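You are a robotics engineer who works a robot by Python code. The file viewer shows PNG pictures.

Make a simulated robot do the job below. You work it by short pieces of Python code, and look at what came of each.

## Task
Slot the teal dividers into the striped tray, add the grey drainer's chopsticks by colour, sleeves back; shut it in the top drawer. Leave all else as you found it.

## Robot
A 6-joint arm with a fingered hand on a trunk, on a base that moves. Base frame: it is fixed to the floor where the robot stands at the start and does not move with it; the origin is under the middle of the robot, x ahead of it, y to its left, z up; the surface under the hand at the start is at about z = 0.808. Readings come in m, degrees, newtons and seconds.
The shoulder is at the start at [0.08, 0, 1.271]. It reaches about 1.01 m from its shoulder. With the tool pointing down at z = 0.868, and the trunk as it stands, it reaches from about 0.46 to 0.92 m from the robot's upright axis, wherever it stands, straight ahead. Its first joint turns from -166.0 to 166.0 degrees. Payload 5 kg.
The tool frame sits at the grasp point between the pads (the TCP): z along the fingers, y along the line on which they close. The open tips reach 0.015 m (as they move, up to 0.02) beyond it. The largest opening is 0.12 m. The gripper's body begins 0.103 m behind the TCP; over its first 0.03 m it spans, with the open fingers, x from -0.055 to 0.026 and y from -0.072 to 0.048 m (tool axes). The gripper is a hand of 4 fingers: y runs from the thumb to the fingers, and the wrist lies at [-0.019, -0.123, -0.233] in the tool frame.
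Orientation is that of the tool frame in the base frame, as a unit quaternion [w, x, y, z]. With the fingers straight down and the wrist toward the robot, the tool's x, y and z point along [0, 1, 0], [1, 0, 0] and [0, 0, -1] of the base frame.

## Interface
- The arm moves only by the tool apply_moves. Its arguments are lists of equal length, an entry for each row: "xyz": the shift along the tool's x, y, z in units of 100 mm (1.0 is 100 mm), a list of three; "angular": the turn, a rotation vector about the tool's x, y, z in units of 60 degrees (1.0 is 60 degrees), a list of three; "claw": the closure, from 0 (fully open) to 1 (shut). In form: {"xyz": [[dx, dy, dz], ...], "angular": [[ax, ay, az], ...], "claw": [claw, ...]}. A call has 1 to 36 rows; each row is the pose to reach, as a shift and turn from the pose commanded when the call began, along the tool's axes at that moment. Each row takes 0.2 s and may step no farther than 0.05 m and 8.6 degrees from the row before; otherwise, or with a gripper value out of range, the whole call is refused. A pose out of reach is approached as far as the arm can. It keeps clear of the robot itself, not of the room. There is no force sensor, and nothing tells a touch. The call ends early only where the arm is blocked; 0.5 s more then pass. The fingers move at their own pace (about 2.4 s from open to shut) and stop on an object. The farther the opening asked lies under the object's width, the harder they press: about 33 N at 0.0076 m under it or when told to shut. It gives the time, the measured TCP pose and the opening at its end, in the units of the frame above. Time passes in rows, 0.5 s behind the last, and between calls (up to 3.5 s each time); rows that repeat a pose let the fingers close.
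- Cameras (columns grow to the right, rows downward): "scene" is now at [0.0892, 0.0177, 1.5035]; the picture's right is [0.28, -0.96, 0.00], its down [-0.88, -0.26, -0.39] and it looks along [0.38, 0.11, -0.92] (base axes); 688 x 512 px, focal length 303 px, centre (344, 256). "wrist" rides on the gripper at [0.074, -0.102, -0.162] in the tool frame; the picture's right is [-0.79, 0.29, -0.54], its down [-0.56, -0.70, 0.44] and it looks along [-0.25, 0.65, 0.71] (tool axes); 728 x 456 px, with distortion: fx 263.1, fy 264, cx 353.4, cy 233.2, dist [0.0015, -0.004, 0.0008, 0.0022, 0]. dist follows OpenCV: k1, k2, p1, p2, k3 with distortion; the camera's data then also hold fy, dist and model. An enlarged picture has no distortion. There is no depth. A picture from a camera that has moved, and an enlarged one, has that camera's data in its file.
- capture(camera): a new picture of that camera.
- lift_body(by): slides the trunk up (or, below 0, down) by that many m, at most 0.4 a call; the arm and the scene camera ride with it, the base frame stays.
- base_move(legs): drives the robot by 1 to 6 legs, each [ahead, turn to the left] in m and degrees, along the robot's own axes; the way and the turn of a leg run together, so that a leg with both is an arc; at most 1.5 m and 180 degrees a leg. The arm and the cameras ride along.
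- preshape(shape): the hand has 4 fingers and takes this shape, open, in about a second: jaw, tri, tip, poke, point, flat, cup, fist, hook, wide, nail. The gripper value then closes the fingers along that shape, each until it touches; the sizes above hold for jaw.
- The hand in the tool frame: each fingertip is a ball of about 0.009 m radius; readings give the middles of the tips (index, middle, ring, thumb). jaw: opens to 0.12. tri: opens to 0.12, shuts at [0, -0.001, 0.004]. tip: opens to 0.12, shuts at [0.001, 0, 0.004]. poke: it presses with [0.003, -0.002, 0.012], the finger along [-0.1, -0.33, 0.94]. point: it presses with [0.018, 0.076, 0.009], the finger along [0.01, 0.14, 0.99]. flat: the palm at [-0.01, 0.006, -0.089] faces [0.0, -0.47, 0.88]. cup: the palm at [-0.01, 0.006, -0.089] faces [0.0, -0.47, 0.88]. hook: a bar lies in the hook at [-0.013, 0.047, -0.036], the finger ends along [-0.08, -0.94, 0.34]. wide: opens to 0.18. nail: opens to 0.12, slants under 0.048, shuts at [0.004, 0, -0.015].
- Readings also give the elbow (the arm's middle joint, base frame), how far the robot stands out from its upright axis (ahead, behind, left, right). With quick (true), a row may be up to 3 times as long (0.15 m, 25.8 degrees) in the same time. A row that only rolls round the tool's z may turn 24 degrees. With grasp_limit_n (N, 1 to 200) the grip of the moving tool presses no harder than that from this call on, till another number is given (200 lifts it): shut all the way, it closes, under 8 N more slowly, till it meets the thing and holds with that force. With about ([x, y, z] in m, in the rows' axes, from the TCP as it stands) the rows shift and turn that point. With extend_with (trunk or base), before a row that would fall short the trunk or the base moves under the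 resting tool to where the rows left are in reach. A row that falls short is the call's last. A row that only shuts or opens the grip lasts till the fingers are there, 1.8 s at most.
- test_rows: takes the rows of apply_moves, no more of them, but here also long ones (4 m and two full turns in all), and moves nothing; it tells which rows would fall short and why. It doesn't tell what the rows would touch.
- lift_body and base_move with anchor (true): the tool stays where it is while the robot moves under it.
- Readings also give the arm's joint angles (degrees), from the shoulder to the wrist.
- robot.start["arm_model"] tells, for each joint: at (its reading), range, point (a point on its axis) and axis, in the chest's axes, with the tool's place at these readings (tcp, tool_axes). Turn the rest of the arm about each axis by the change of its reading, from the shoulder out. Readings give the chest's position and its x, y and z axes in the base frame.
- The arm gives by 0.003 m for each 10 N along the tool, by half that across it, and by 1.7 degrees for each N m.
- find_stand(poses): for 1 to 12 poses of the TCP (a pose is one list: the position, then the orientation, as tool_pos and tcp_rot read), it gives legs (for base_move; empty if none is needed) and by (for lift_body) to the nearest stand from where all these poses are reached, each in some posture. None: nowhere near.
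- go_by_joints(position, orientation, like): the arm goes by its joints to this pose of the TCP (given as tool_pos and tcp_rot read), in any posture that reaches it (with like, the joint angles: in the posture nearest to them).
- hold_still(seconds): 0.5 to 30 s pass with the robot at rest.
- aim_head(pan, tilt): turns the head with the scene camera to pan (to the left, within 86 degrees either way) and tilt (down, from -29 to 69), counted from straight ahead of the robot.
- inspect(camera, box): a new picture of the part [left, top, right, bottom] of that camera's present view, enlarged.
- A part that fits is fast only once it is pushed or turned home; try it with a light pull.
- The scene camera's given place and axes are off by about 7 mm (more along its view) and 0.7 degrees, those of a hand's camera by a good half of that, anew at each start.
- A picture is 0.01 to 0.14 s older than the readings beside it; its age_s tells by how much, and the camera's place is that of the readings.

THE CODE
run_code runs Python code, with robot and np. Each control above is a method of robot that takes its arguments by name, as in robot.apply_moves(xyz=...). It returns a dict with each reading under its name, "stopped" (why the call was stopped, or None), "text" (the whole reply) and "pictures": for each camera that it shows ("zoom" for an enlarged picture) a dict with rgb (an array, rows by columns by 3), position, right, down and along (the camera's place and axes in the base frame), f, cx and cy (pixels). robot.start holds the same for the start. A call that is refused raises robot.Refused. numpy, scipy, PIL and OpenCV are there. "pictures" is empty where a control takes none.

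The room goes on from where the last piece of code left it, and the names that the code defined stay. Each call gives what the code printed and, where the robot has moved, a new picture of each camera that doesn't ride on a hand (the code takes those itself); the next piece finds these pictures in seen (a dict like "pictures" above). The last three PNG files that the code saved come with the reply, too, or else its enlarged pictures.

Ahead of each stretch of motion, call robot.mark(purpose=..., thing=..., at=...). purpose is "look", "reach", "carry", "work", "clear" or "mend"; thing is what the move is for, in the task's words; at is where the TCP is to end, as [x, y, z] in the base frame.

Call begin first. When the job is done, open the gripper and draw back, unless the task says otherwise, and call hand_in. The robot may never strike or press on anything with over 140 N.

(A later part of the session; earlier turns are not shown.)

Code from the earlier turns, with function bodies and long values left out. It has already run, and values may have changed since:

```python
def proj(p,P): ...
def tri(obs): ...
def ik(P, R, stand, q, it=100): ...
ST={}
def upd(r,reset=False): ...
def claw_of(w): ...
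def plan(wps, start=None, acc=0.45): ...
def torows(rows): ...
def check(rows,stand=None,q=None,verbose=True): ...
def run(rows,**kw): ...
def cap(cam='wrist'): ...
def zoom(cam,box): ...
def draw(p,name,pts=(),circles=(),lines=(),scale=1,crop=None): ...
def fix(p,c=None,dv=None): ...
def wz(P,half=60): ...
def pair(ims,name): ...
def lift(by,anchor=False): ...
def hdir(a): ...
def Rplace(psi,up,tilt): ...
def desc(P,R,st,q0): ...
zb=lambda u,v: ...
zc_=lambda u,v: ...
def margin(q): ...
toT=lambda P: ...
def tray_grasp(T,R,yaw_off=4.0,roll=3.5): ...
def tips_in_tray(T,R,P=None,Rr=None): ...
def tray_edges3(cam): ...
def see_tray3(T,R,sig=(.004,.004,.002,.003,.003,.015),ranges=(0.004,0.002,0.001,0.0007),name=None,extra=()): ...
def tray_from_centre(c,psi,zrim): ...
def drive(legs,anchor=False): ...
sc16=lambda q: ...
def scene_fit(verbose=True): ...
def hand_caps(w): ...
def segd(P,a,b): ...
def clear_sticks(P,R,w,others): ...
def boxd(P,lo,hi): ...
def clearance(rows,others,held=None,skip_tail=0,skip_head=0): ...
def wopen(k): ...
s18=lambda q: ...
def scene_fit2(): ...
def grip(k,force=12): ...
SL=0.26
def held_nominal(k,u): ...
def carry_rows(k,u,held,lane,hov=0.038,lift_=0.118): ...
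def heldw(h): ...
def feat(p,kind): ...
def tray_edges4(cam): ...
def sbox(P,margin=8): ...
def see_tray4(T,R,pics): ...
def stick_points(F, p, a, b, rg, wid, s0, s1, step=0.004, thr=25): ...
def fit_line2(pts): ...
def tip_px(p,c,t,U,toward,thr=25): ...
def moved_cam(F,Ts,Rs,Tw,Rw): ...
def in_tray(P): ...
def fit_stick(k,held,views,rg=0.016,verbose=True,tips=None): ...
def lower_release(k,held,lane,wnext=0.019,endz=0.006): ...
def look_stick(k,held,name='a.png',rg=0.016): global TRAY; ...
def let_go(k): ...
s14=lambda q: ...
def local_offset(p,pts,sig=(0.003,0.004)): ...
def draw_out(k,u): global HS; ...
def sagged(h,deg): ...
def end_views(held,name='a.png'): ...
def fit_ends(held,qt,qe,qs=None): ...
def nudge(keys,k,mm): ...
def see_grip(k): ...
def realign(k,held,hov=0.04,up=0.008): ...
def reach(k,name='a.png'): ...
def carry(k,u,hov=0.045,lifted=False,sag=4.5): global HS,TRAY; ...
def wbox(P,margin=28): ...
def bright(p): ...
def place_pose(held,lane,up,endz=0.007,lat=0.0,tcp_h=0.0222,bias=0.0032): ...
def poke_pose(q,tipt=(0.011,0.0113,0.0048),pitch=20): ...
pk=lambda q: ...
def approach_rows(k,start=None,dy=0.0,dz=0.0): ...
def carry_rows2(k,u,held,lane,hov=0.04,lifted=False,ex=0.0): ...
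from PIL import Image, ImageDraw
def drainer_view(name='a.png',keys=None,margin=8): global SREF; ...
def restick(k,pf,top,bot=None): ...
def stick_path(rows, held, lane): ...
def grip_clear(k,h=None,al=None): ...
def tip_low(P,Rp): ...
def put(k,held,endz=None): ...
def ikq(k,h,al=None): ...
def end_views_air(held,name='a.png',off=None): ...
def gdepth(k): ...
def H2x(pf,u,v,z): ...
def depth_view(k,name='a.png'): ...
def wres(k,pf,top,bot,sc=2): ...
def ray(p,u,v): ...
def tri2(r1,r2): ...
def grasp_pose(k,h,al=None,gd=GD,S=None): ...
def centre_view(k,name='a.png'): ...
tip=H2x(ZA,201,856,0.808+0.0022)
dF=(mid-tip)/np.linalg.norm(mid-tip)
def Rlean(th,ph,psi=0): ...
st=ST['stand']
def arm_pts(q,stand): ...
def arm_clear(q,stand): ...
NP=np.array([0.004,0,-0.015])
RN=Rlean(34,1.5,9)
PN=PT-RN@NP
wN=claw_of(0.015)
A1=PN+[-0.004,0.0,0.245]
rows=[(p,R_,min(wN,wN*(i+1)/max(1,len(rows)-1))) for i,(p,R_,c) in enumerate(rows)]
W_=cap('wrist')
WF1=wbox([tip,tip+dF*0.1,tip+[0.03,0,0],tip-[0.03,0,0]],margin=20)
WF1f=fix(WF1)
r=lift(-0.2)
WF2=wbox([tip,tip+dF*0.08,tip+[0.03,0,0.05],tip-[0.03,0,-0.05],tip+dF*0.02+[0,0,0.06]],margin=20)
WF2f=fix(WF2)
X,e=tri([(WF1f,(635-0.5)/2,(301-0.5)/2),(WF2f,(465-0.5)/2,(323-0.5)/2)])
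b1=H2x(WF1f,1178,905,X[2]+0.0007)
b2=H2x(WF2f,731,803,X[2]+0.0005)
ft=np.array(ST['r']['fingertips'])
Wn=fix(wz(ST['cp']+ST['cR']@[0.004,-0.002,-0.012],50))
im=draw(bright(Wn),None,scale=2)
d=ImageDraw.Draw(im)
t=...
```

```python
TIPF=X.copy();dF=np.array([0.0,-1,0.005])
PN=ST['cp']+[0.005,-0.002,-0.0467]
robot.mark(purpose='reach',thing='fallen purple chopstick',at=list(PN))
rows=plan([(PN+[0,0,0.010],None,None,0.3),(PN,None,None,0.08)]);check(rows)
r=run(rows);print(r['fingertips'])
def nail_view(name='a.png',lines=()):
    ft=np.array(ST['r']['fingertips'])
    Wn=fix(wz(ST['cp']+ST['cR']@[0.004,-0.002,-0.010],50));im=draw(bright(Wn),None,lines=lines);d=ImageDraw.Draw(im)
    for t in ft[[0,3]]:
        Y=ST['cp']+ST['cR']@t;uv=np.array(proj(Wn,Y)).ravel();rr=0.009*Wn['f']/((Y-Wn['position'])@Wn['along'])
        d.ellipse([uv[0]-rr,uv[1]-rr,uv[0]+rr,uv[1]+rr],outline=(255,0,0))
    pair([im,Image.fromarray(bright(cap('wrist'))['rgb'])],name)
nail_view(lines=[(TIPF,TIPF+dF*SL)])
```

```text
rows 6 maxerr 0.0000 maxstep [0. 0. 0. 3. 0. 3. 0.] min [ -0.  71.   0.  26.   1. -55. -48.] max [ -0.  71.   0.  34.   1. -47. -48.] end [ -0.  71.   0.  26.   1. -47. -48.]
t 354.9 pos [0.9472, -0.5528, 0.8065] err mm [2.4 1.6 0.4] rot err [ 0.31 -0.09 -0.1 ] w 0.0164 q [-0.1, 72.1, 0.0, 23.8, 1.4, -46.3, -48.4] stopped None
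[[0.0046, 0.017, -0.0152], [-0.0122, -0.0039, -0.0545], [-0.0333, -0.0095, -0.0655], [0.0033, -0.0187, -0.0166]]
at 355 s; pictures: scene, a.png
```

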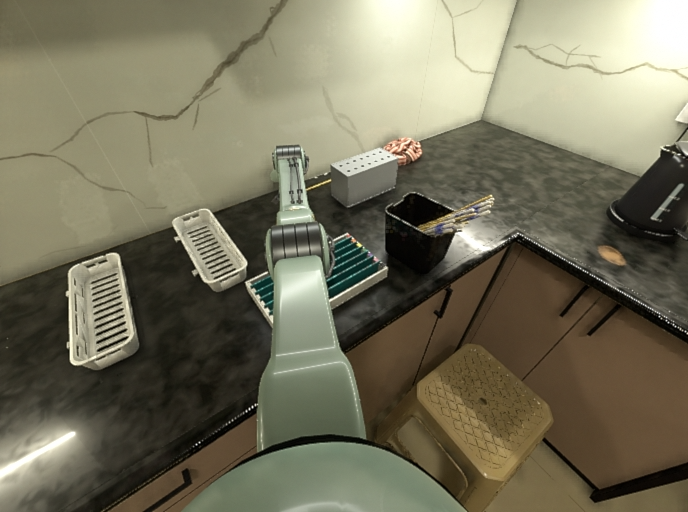

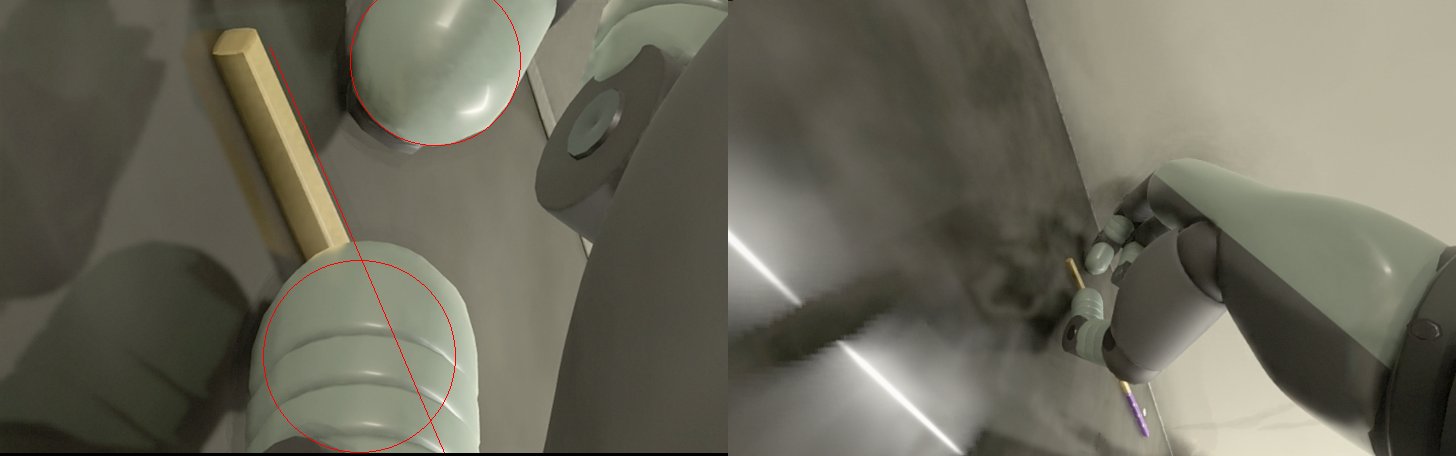

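```python
PN=ST['cp']+[0,0,0.0025];Rc=ST['cR'].copy()
r=run([(PN,Rc,ST['claw']),(PN,Rc,1.0)],grasp_limit_n=5);print(r['fingertips'])
nail_view(lines=[(TIPF,TIPF+dF*SL)])
```

```text
t 356.0 pos [0.9465, -0.5524, 0.8071] err mm [ 1.7  2.  -1.5] rot err [ 0.51 -0.07 -0.11] w 0.0092 q [-0.2, 72.0, 0.0, 24.2, 1.3, -46.6, -48.3] stopped None
[[0.0055, 0.0123, -0.0167], [-0.0121, -0.0043, -0.0667], [-0.0333, -0.0067, -0.0751], [0.0023, -0.0127, -0.018]]
at 356 s; pictures: scene, a.png
```

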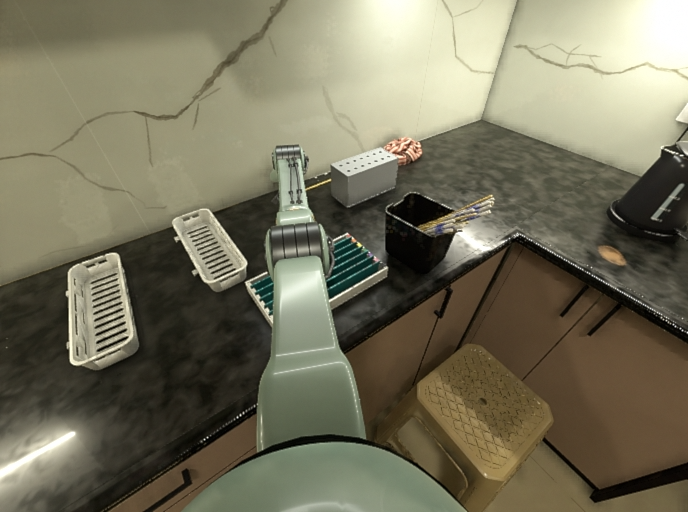

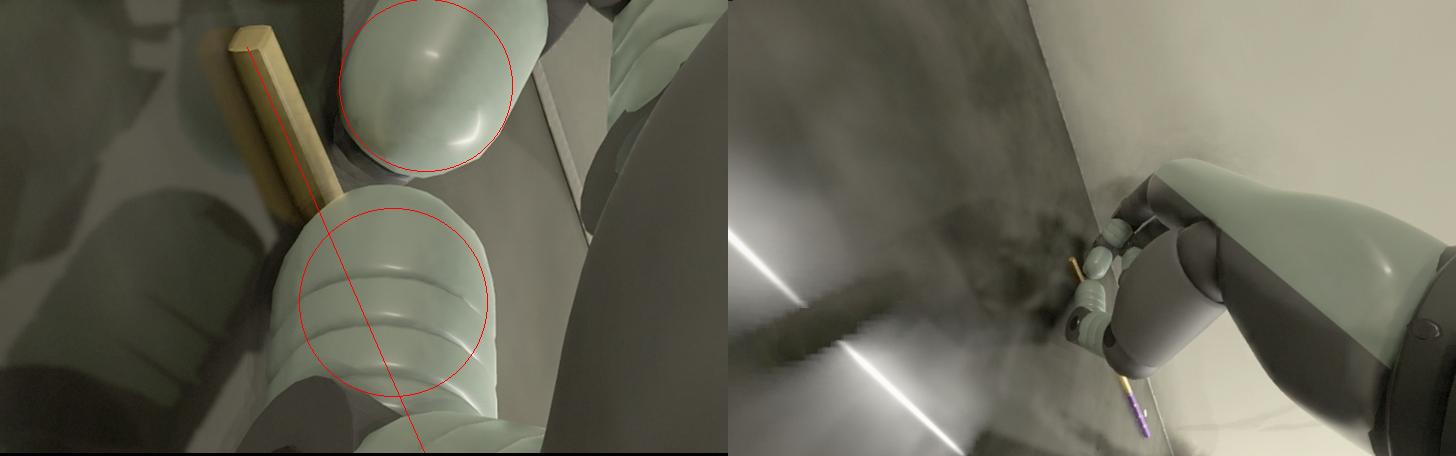

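```python
PN=ST['cp']+[0,0,0.0012]
r=run([(PN,Rc,1.0)]*3);print(r['fingertips'])
nail_view(lines=[(TIPF,TIPF+dF*SL)])
```

```text
t 357.6 pos [0.9474, -0.5525, 0.8074] err mm [ 2.6  1.9 -2.4] rot err [ 0.49 -0.05 -0.02] w 0.0014 q [-0.2, 72.2, 0.0, 24.0, 1.3, -46.7, -48.3] stopped None
[[0.0056, 0.009, -0.0159], [-0.0123, -0.0033, -0.068], [-0.0329, -0.0057, -0.0759], [0.0033, -0.0093, -0.0174]]
at 358 s; pictures: scene, a.png
```

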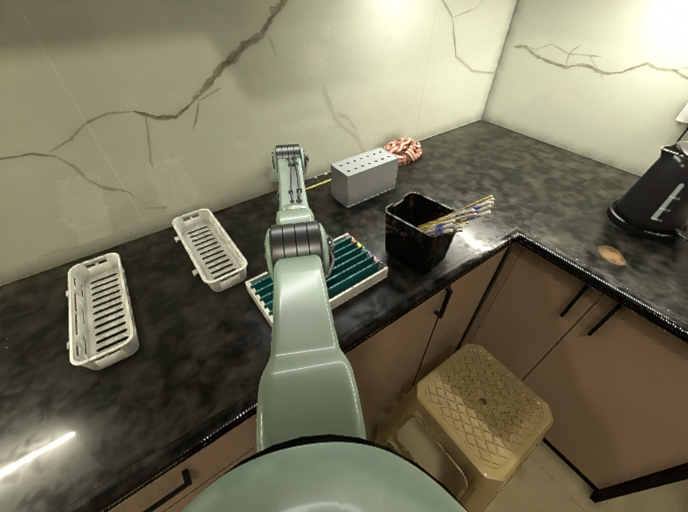

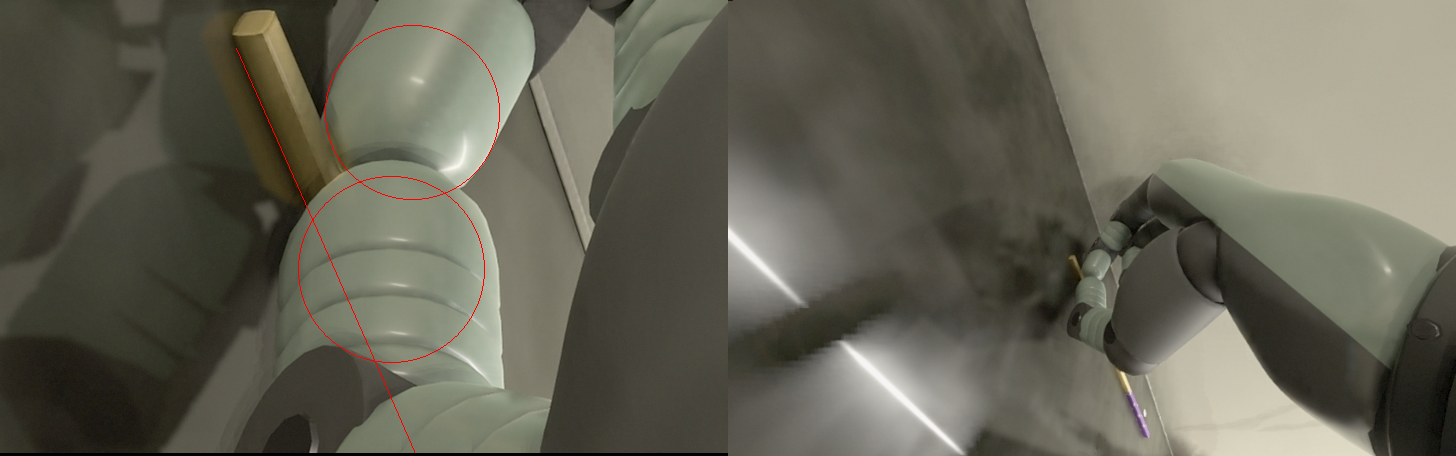

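```python
c=ST['cp'].copy()
robot.mark(purpose='carry',thing='fallen purple chopstick',at=list(c+[0,0,0.016]))
r=run([(c+[0,0,0.004],Rc,1.0),(c+[0,0,0.010],Rc,1.0),(c+[0,0,0.016],Rc,1.0)]);print(r['fingertips'])
nail_view(lines=[(TIPF,TIPF+dF*SL)])
```

```text
t 358.7 pos [0.946, -0.5532, 0.8206] err mm [ 1.2  1.2 -5.2] rot err [ 0.5   0.13 -0.  ] w 0.0 q [-0.1, 71.9, 0.0, 26.9, 1.3, -49.4, -48.3] stopped None
[[0.0041, 0.0084, -0.0154], [-0.0121, -0.0038, -0.0645], [-0.0328, -0.007, -0.0723], [0.0029, -0.0093, -0.0171]]
at 359 s; pictures: scene, a.png
```

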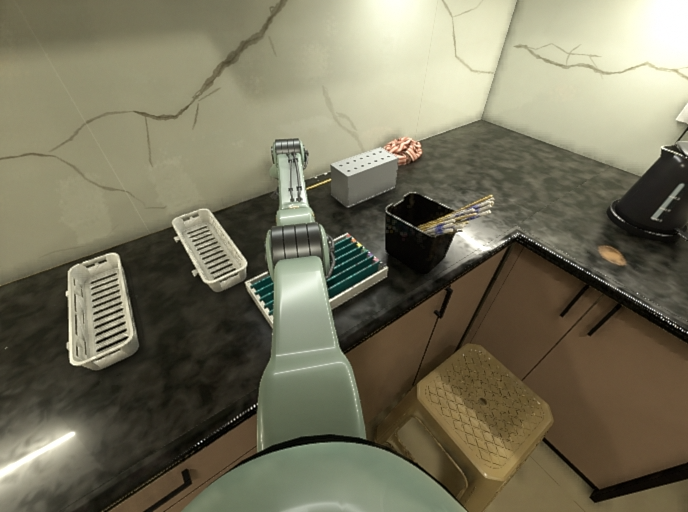

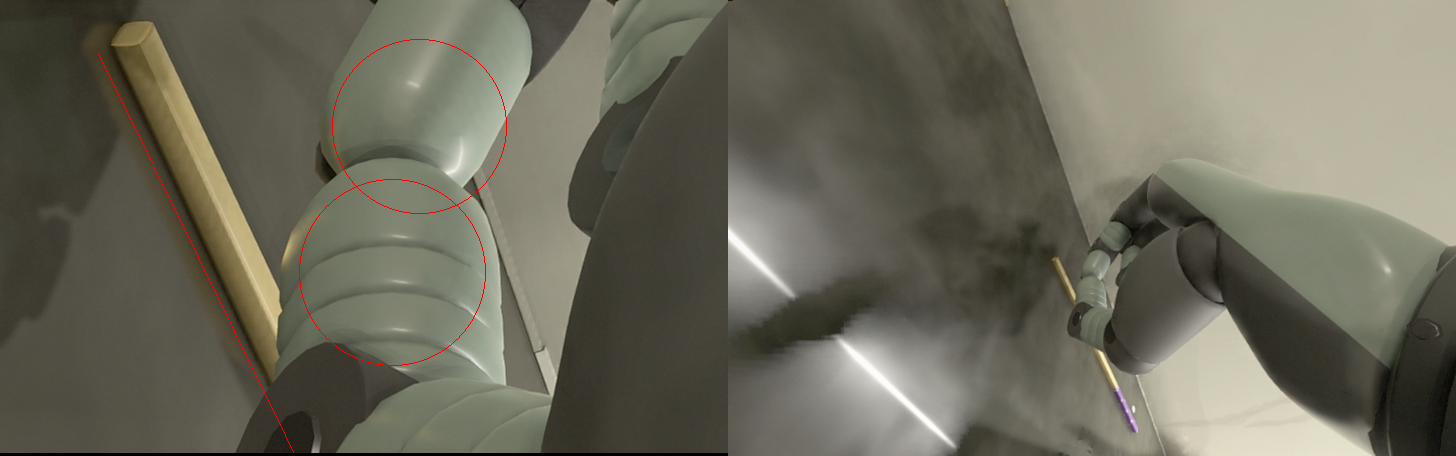

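```python
PK=np.array([0.003,-0.002,0.012])-0.009*np.array([-0.1,-0.33,0.94])   # ball middle in poke
def poke_at(c,th,ph,psi=0):
    R=Rlean(th,ph,psi);return np.array(c)-R@PK,R
for cz in (1.25,1.22,1.20,1.17):
    stand=(st[0],st[1],st[2],cz);print('chest',cz)
    for nm,c,th,ph,psi in (('start',(0.945,-0.553,0.821),15,28,0),('start',(0.945,-0.553,0.821),8,30,-15),('end',(0.91,-0.35,0.821),8,30,-15),('pull0',(0.94,-0.48,0.818),8,30,-15),('pull1',(0.81,-0.48,0.818),0,15,-10)):
        P,R=poke_at(c,th,ph,psi);q,e=ik(P,R,stand,np.array([0,70,0,30,0,-50,-30.]));print('  ',nm,'%.4f'%e,q.round(0),arm_clear(q,stand))
    for c in ((0.80,-0.47,0.818),(0.85,-0.47,0.818)):
        R=Rlean(0,0,0);P=np.array(c)-R@NP;q,e=ik(P,R,stand,np.array([0,70,0,30,0,-50,-30.]));print('   nail',c,'%.4f'%e,q.round(0),arm_clear(q,stand))
    R=Rlean(0,0,-1.3);P=np.array([0.552,-0.385,0.875]);q,e=ik(P,R,stand,ST['q']);print('   place','%.4f'%e,q.round(0),arm_clear(q,stand))
```

```text
chest 1.25
   start 0.0058 [  6.  62.   0.  14.  62. -22. -83.] ('drainer', 0.104)
   start 0.0000 [  4.  56.   0.  24.  36. -17. -46.] ('drainer', 0.118)
   end 0.0000 [-11.  30.   0.  75.  -8. -38.   0.] ('tray', 0.085)
   pull0 0.0000 [ -1.  43.   0.  50.  11. -26. -19.] ('tray', 0.116)
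   pull1 0.0000 [  8.  35.   0.  74.  23. -62. -28.] ('tray', 0.121)
   nail (0.8, -0.47, 0.818) 0.0000 [  7.  44.   0.  60.  21. -74. -36.] ('tray', 0.147)
   nail (0.85, -0.47, 0.818) 0.0000 [  5.  54.   0.  42.  21. -65. -37.] ('drainer', 0.146)
   place 0.0000 [  17.   17.    0.  123.   26. -110.  -28.] ('counter', 0.151)
chest 1.22
   start 0.0000 [  7.  59.   0.  25.  48. -27. -68.] ('drainer', 0.1)
   start 0.0000 [  4.  54.   0.  35.  25. -24. -34.] ('drainer', 0.118)
   end 0.0000 [-11.  30.   0.  79.  -7. -42.  -0.] ('tray', 0.068)
   pull0 0.0000 [ -1.  43.   0.  55.   9. -31. -17.] ('tray', 0.103)
   pull1 0.0000 [  8.  36.   0.  77.  23. -66. -27.] ('tray', 0.106)
   nail (0.8, -0.47, 0.818) 0.0000 [  7.  45.   0.  63.  21. -78. -34.] ('tray', 0.131)
   nail (0.85, -0.47, 0.818) 0.0000 [  5.  54.   0.  47.  20. -70. -35.] ('drainer', 0.146)
   place 0.0000 [  17.   20.    0.  125.   27. -114.  -26.] ('counter', 0.129)
chest 1.2
   start 0.0000 [  7.  57.   0.  32.  41. -31. -60.] ('drainer', 0.1)
   start 0.0000 [  4.  53.   0.  40.  21. -27. -31.] ('drainer', 0.118)
   end 0.0000 [-11.  31.   0.  81.  -7. -45.  -1.] ('tray', 0.056)
   pull0 0.0000 [ -1.  44.   0.  58.   9. -34. -17.] ('tray', 0.089)
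   pull1 0.0000 [  8.  37.   0.  79.  22. -69. -25.] ('counter', 0.095)
   nail (0.8, -0.47, 0.818) 0.0000 [  7.  46.   0.  65.  21. -81. -33.] ('tray', 0.119)
   nail (0.85, -0.47, 0.818) 0.0000 [  5.  54.   0.  49.  20. -72. -34.] ('drainer', 0.146)
   place 0.0143 [  17.   22.    0.  126.   28. -115.  -24.] ('counter', 0.115)
chest 1.17
   start 0.0000 [  7.  57.   0.  38.  35. -35. -53.] ('drainer', 0.1)
   start 0.0000 [  4.  53.   0.  45.  18. -32. -27.] ('tray', 0.107)
   end 0.0000 [-11.  32.   0.  84.  -6. -49.  -2.] ('tray', 0.04)
   pull0 0.0000 [ -1.  44.   0.  62.   8. -39. -16.] ('tray', 0.068)
   pull1 0.0000 [  8.  39.   0.  81.  22. -72. -24.] ('counter', 0.072)
   nail (0.8, -0.47, 0.818) 0.0000 [  7.  48.   0.  68.  21. -84. -32.] ('tray', 0.1)
   nail (0.85, -0.47, 0.818) 0.0000 [  5.  55.   0.  52.  20. -76. -32.] ('tray', 0.128)
   place 0.0454 [  17.   26.    0.  127.   29. -115.  -21.] ('counter', 0.095)
at 359 s; pictures: none, as the robot has not moved
```

```python
WF3=wbox([TIPF,TIPF+dF*0.07,TIPF+[0.02,0,0],TIPF-[0.02,0,0]],margin=20);WF3f=fix(WF3)
Image.fromarray(bright(WF3)['rgb']).resize((1456,906)).save('c.png')
Pst,Rst=poke_at((0.945,-0.553,0.821),8,30,-15)
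robot.mark(purpose='mend',thing='fallen purple chopstick',at=list(Pst))
r=lift(0.145)
rows=plan([(Pst+[-0.03,0.0,0.075],Rst,None,0.8)]);out,e=clearance(rows,[]);assert e<0.002
r=run(rows)
r=robot.preshape(shape='poke');upd(r);ST['claw']=0.0
print(r['fingertips'],r['gripper_width'])
p=cap('wrist');Image.fromarray(bright(p)['rgb']).resize((1456,912)).save('b.png')
```

```text
t 361.3 pos [0.9459, -0.5539, 0.9664] err mm [ 1.1  0.5 -4.4] rot err [ 0.5   0.13 -0.  ] w 0.0 q [-0.1, 71.8, 0.0, 27.4, 1.3, -49.8, -48.3] stopped None
rows 8 ikerr 0.0000 maxstep [1. 4. 6. 3. 3. 4.] q4min 27 q6 -51..-38 {'hand-wall': 13}
t 363.4 pos [0.9118, -0.5536, 0.8945] err mm [ 0.4  1.9 -4.5] rot err [ 0.41  0.24 -0.07] w 0.0 q [5.6, 47.3, 0.0, 56.3, 17.7, -38.3, -25.9] stopped None
[[0.0036, -0.0031, 0.0025], [-0.0125, -0.0041, -0.0493], [-0.0329, -0.0083, -0.0608], [0.021, 0.0048, -0.0428]] 0.0
at 365 s; pictures: scene, c.png, b.png
```

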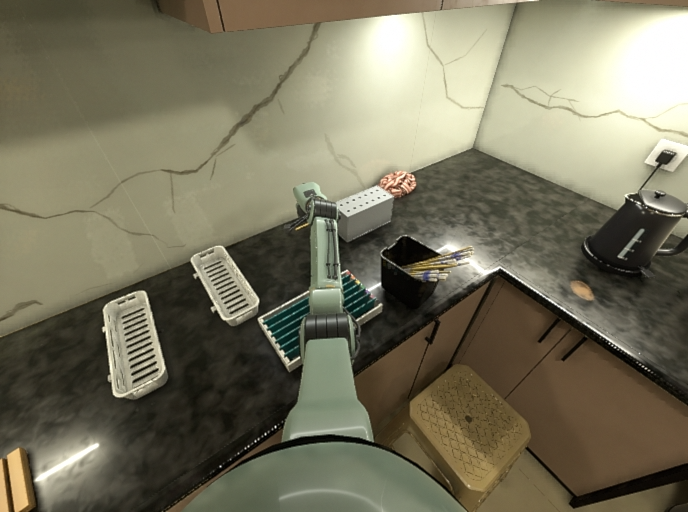

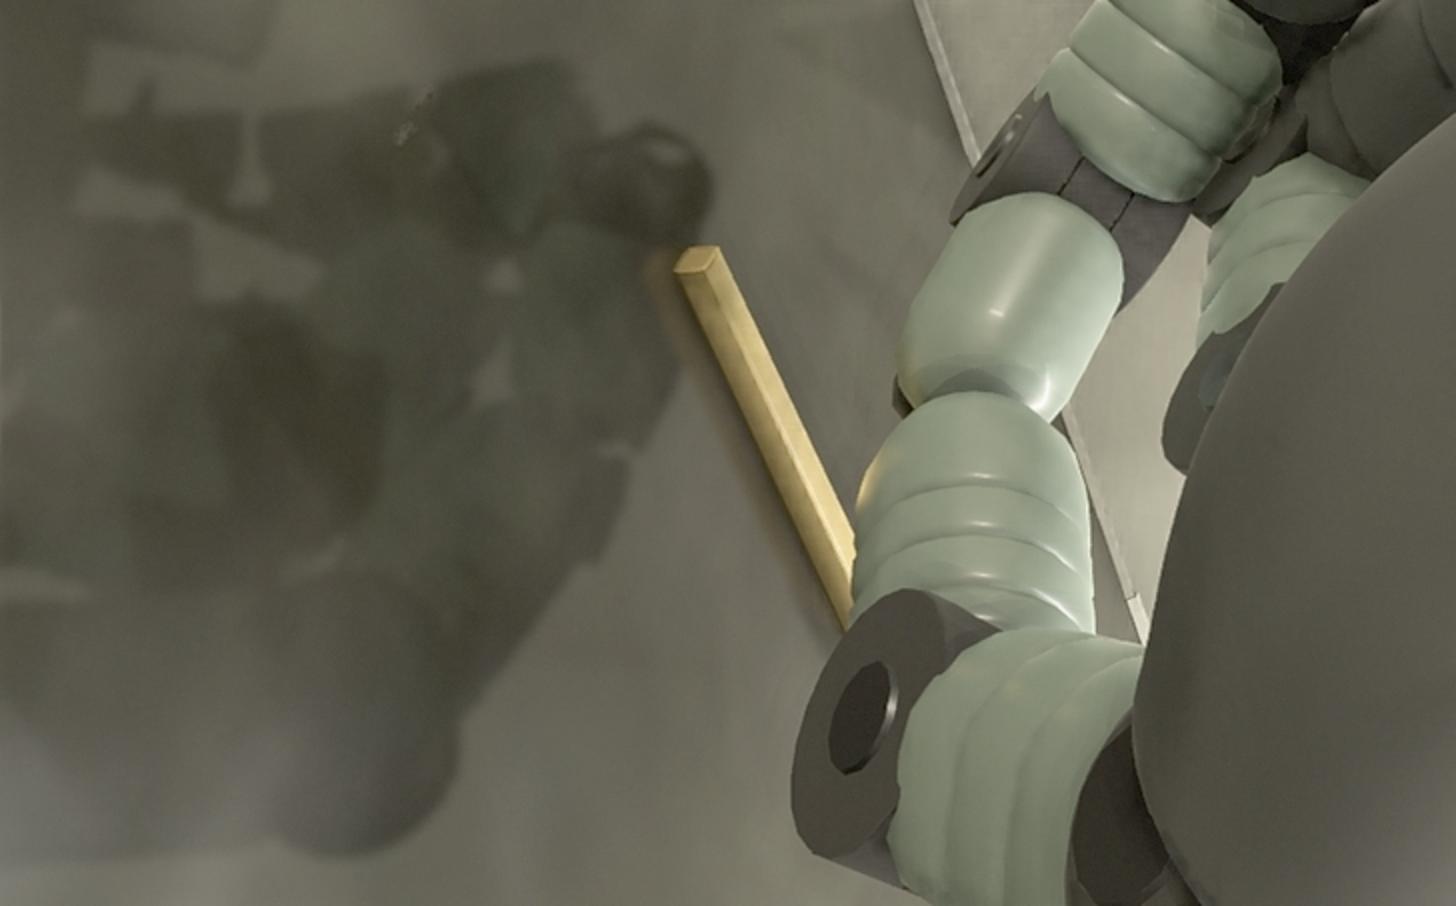

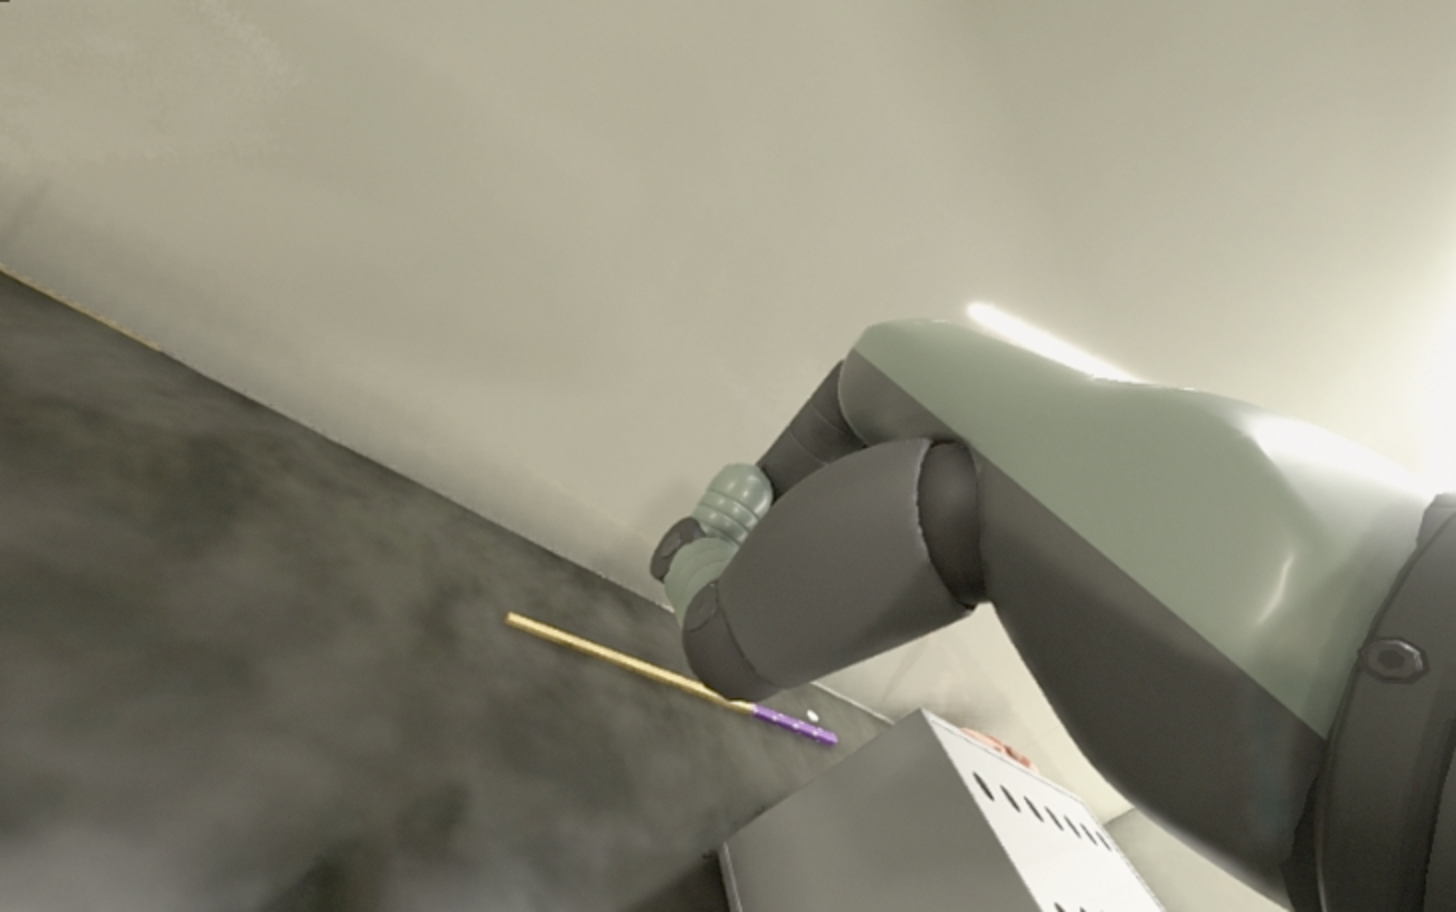

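```python
WF4=wbox([TIPF,TIPF+dF*0.26],margin=14);WF4f=fix(WF4)
t3=H2x(WF3f,697,259,0.8093);m3=H2x(WF3f,853,597,0.8097);print(t3,m3)
_=draw(bright(WF4f),'a.png',pts=[t3,t3+(m3-t3)/np.linalg.norm(m3-t3)*SL],scale=2)
```

```text
[ 0.9487 -0.5256  0.8093] [ 0.9479 -0.5731  0.8097]
at 365 s; pictures: a.png
```

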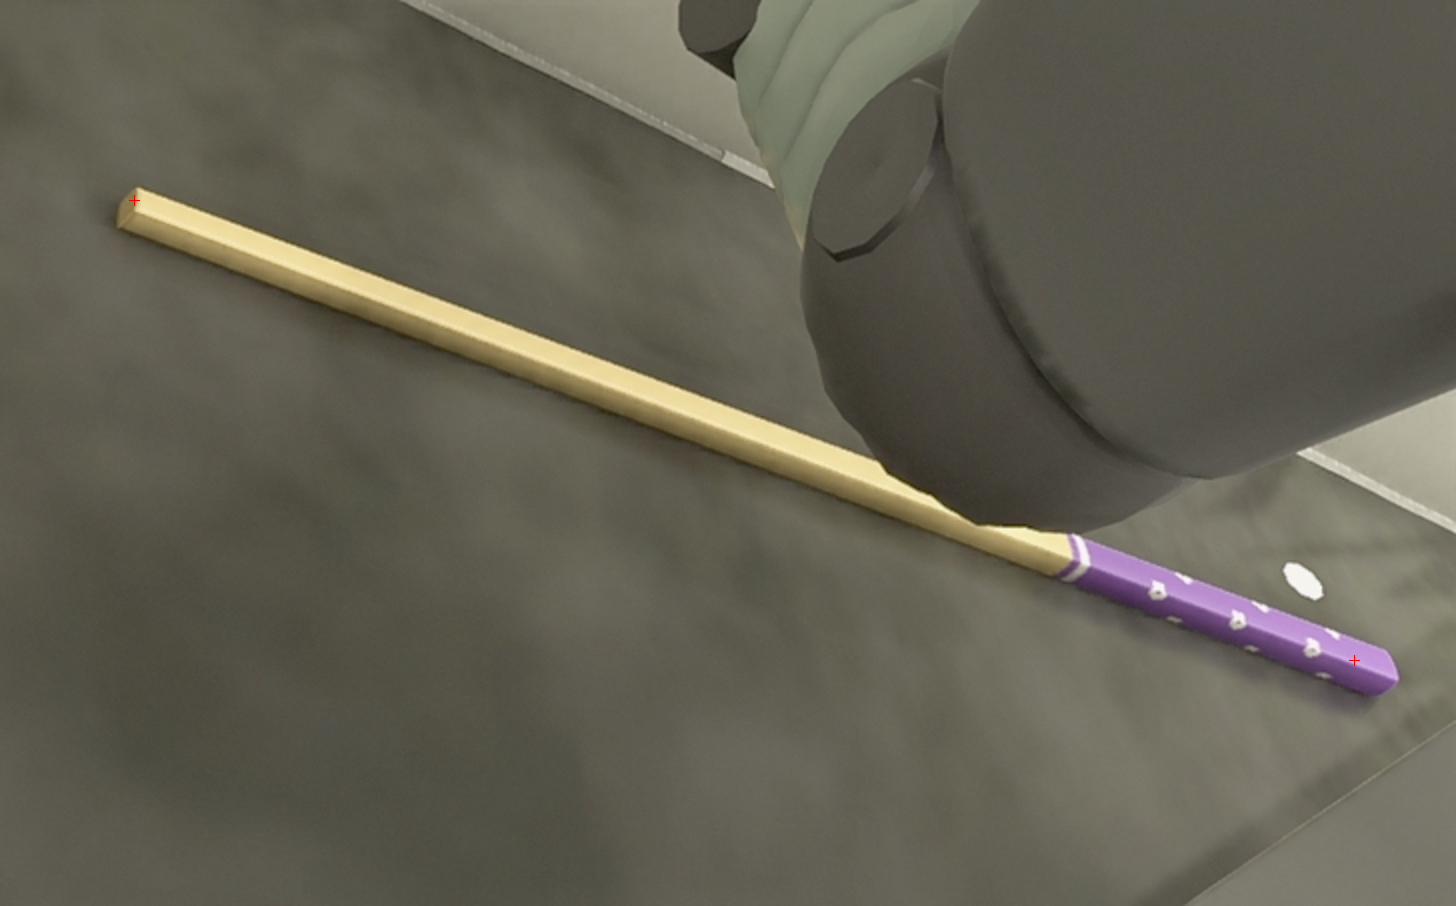

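```python
X,e=tri([(WF3f,(697-0.5)/2,(259-0.5)/2),(WF4f,(129-0.5)/2,(208-0.5)/2)]);print(X,e)
ta=H2x(WF4f,129,208,0.8098);tb=H2x(WF4f,1385,671,0.8112);print(ta,tb,np.linalg.norm(tb-ta))
for z in (0.8085,0.8095,0.8105,0.8115): print(z,H2x(WF4f,129,208,z),H2x(WF3f,697,259,z),np.linalg.norm(H2x(WF4f,1385,671,z+0.0013)-H2x(WF4f,129,208,z)))
```

```text
[ 0.9458 -0.5236  0.8113] [0.0003499236480590429, 0.00034992364805863717]
[ 0.9469 -0.5246  0.8098] [ 0.9444 -0.7972  0.8112] 0.2726302170485738
0.8085 [ 0.9482 -0.5254  0.8085] [ 0.9497 -0.5264  0.8085] 0.2749848488977584
0.8095 [ 0.9472 -0.5248  0.8095] [ 0.9485 -0.5254  0.8095] 0.27334735300240925
0.8105 [ 0.9462 -0.5241  0.8105] [ 0.9472 -0.5243  0.8105] 0.2717098575532779
0.8115 [ 0.9451 -0.5235  0.8115] [ 0.946  -0.5233  0.8115] 0.27007236255848094
at 365 s; pictures: none, as the robot has not moved
```

```python
PK=np.array([0.0036,-0.0028,0.003])
Pst,Rst=poke_at((0.9446,-0.552,0.8310),8,30,-15)
rows=plan([(Pst+[-0.004,0,0.02],Rst,None,0.5),(Pst,Rst,None,0.25)]);check(rows)
robot.mark(purpose='reach',thing='fallen purple chopstick',at=list(Pst))
r=run(rows);print(r['fingertips'])
WF5=wbox([X,X+dF*0.05,X+[0,0.02,0],X+[0.02,0,0],X-[0.02,0,0]],margin=25);WF5f=fix(WF5)
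_=draw(bright(WF5f),'a.png',pts=[X],lines=[(X,X+dF*SL)],scale=2)
p=cap('wrist');Image.fromarray(bright(p)['rgb']).resize((1456,912)).save('b.png')
```

```text
rows 5 maxerr 0.0000 maxstep [1. 2. 0. 8. 3. 5. 3.] min [  4.  47.   0.  30.  18. -38. -38.] max [  6.  55.   0.  56.  28. -21. -26.] end [  4.  55.   0.  30.  28. -21. -38.]
t 366.4 pos [0.9458, -0.5529, 0.8325] err mm [ 1.3  2.3 -2.9] rot err [0.43 0.17 0.11] w 0.0 q [4.1, 55.8, 0.0, 28.6, 28.7, -19.9, -38.6] stopped None
[[0.0037, 0.0, 0.0043], [-0.0114, -0.0042, -0.0566], [-0.0336, -0.0079, -0.0655], [0.0086, -0.0045, -0.0479]]
at 366 s; pictures: scene, a.png, b.png
```

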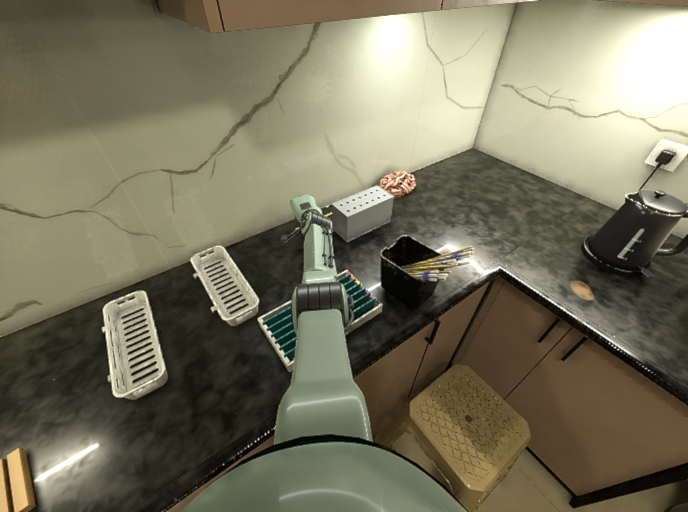

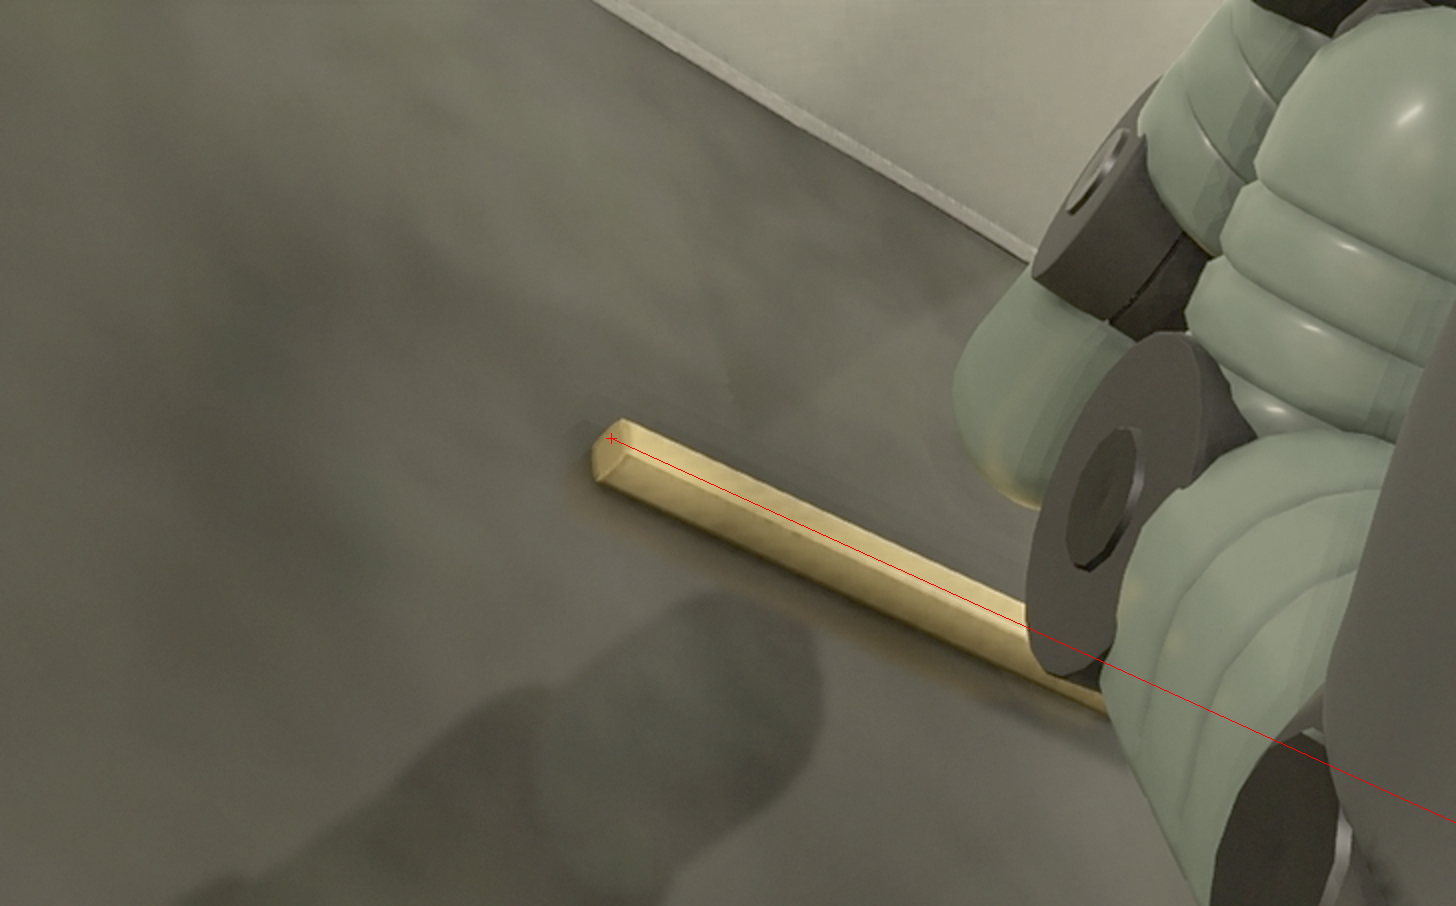

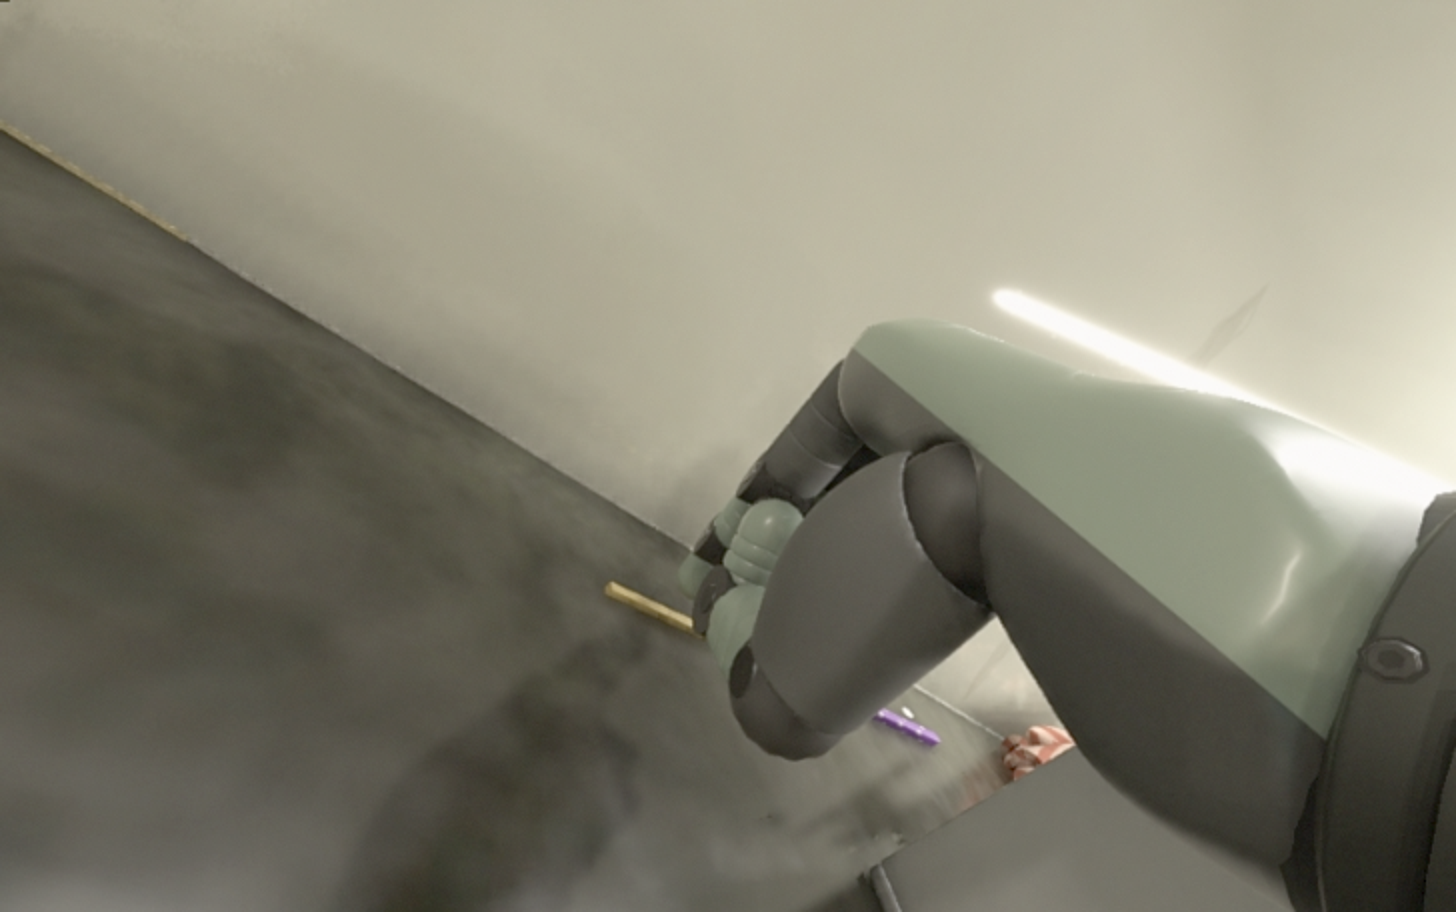

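```python
PK=np.array([0.0037,-0.0003,0.0041]);C=ST['cp']+ST['cR']@PK;print(C)
im=draw(bright(WF5f),None,scale=2);d=ImageDraw.Draw(im)
def circ(Y,col):
    uv=np.array(proj(WF5f,Y)).ravel()*2+0.5;rr=0.009*WF5f['f']/((Y-WF5f['position'])@WF5f['along'])*2
    d.ellipse([uv[0]-rr,uv[1]-rr,uv[0]+rr,uv[1]+rr],outline=col);print(uv.round(0),round(rr))
circ(C,(255,0,0))
for zc,col in ((0.8075,(0,255,0)),(0.8095,(255,255,0))):
    circ(np.array([C[0],C[1],2*zc-C[2]]),col);print(zc,H2x(WF5f,610,450,zc+0.002),H2x(WF5f,1000,630,zc+0.0023))
im.crop((450,250,1300,900)).resize((1275,975),Image.LANCZOS).save('a.png')
```

```text
[ 0.9472 -0.5528  0.8313]
[1067.  403.] 116
[664. 754.] 109
0.8075 [ 0.9468 -0.525   0.8095] [ 0.9463 -0.5664  0.8098]
[697. 726.] 110
0.8095 [ 0.9442 -0.523   0.8115] [ 0.9437 -0.5636  0.8118]
at 366 s; pictures: a.png
```

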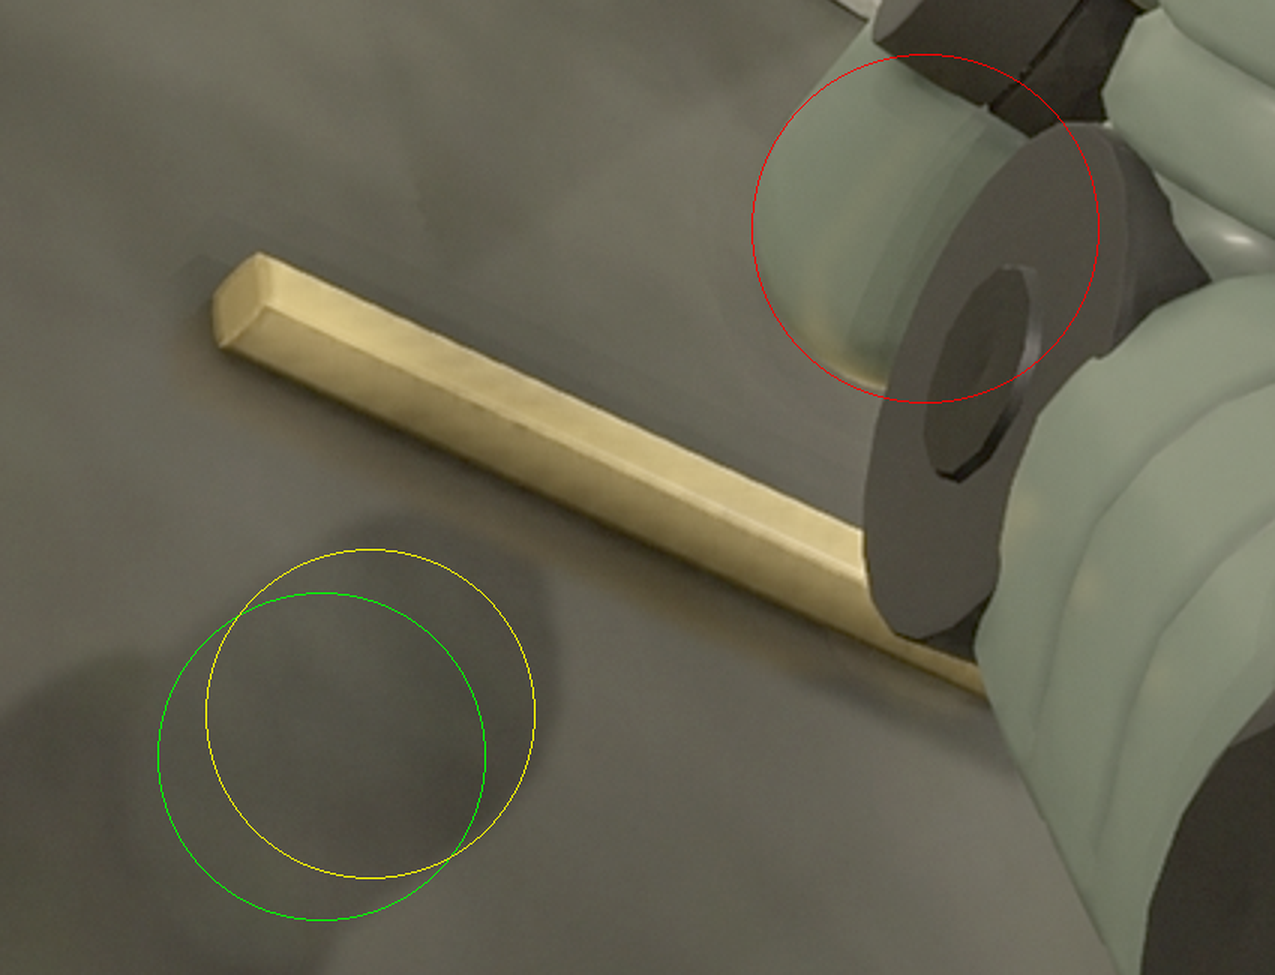

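```python
P0,R0_=poke_at((0.9425,-0.552,0.8220),8,30,-15)
P1,_=poke_at((0.935,-0.492,0.8220),8,30,-15)
robot.mark(purpose='work',thing='fallen purple chopstick',at=list(P1))
rows=plan([(P0+[0,0,0.0045],R0_,None,0.1),(P0,R0_,None,0.06)])+[(P0,R0_,ST['claw'])]
rows+=plan([(P1,R0_,None,0.25)],start=(P0,R0_,ST['claw']))
check(rows);r=run(rows);print(r['fingertips'])
def poke_view(name='a.png'):
    C=ST['cp']+ST['cR']@PK
    Wn=fix(wz(C+[0,0.01,-0.01],55));pair([draw(bright(Wn),None),Image.fromarray(bright(cap('wrist'))['rgb'])],name);return Wn
Wn=poke_view()
```

```text
rows 11 maxerr 0.0000 maxstep [1. 2. 0. 5. 4. 2. 4.] min [  0.  44.   0.  29.  12. -29. -39.] max [  4.  56.   0.  52.  29. -20. -21.] end [  0.  44.   0.  52.  12. -29. -21.]
t 369.0 pos [0.9334, -0.493, 0.8221] err mm [ 1.2  1.5 -4. ] rot err [0.28 0.19 0.07] w 0.0 q [0.1, 43.8, 0.0, 50.8, 12.2, -28.1, -20.6] stopped None
[[0.0043, 0.0005, 0.0033], [-0.0114, -0.0042, -0.0566], [-0.0336, -0.0079, -0.0655], [0.0079, -0.0042, -0.049]]
at 369 s; pictures: scene, a.png
```

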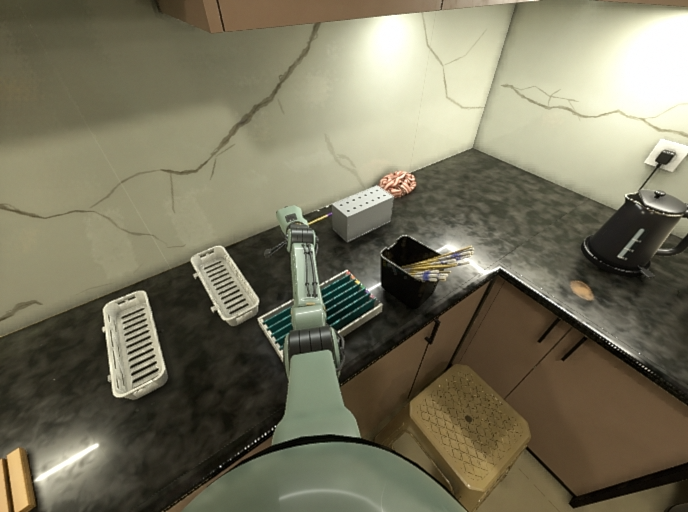

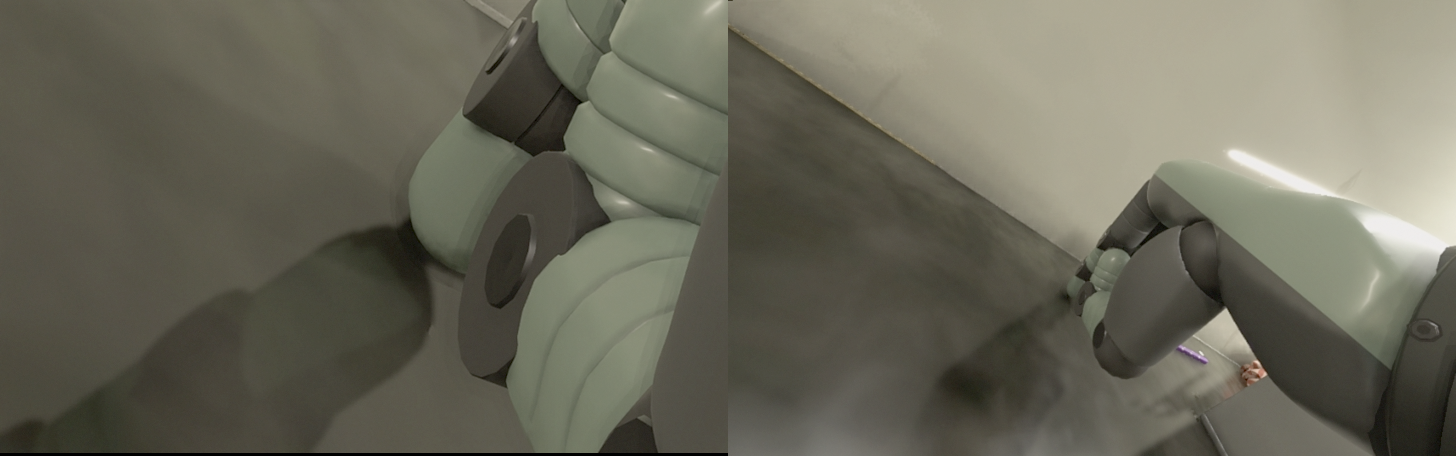

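```python
SREF=cap('scene');SREF['cam']='s'
Z=zoom('scene',[265,185,349,247]);Z['cam']='s';ZB=fix(Z)
_=draw(ZB,'b.png',lines=[(X,X+dF*SL)],pts=[X+dF*0.163],scale=2)
WF6=fix(wbox([X+dF*0.08,X+dF*0.28],margin=20))
_=draw(bright(WF6),'a.png',pts=[X+dF*0.163,X+dF*SL],scale=2)
Wn=fix(wz(ST['cp']+ST['cR']@PK+[0,0.0,-0.012],45));C=ST['cp']+ST['cR']@PK
im=draw(bright(Wn),None,scale=2);d=ImageDraw.Draw(im)
for Y,col in ((C,(255,0,0)),(np.array([C[0],C[1],2*0.8106-C[2]]),(255,255,0))):
    uv=np.array(proj(Wn,Y)).ravel()*2+0.5;rr=0.009*Wn['f']/((Y-Wn['position'])@Wn['along'])*2
    d.ellipse([uv[0]-rr,uv[1]-rr,uv[0]+rr,uv[1]+rr],outline=col)
im.save('c.png')
```

```text
at 369 s; pictures: b.png, a.png, c.png
```

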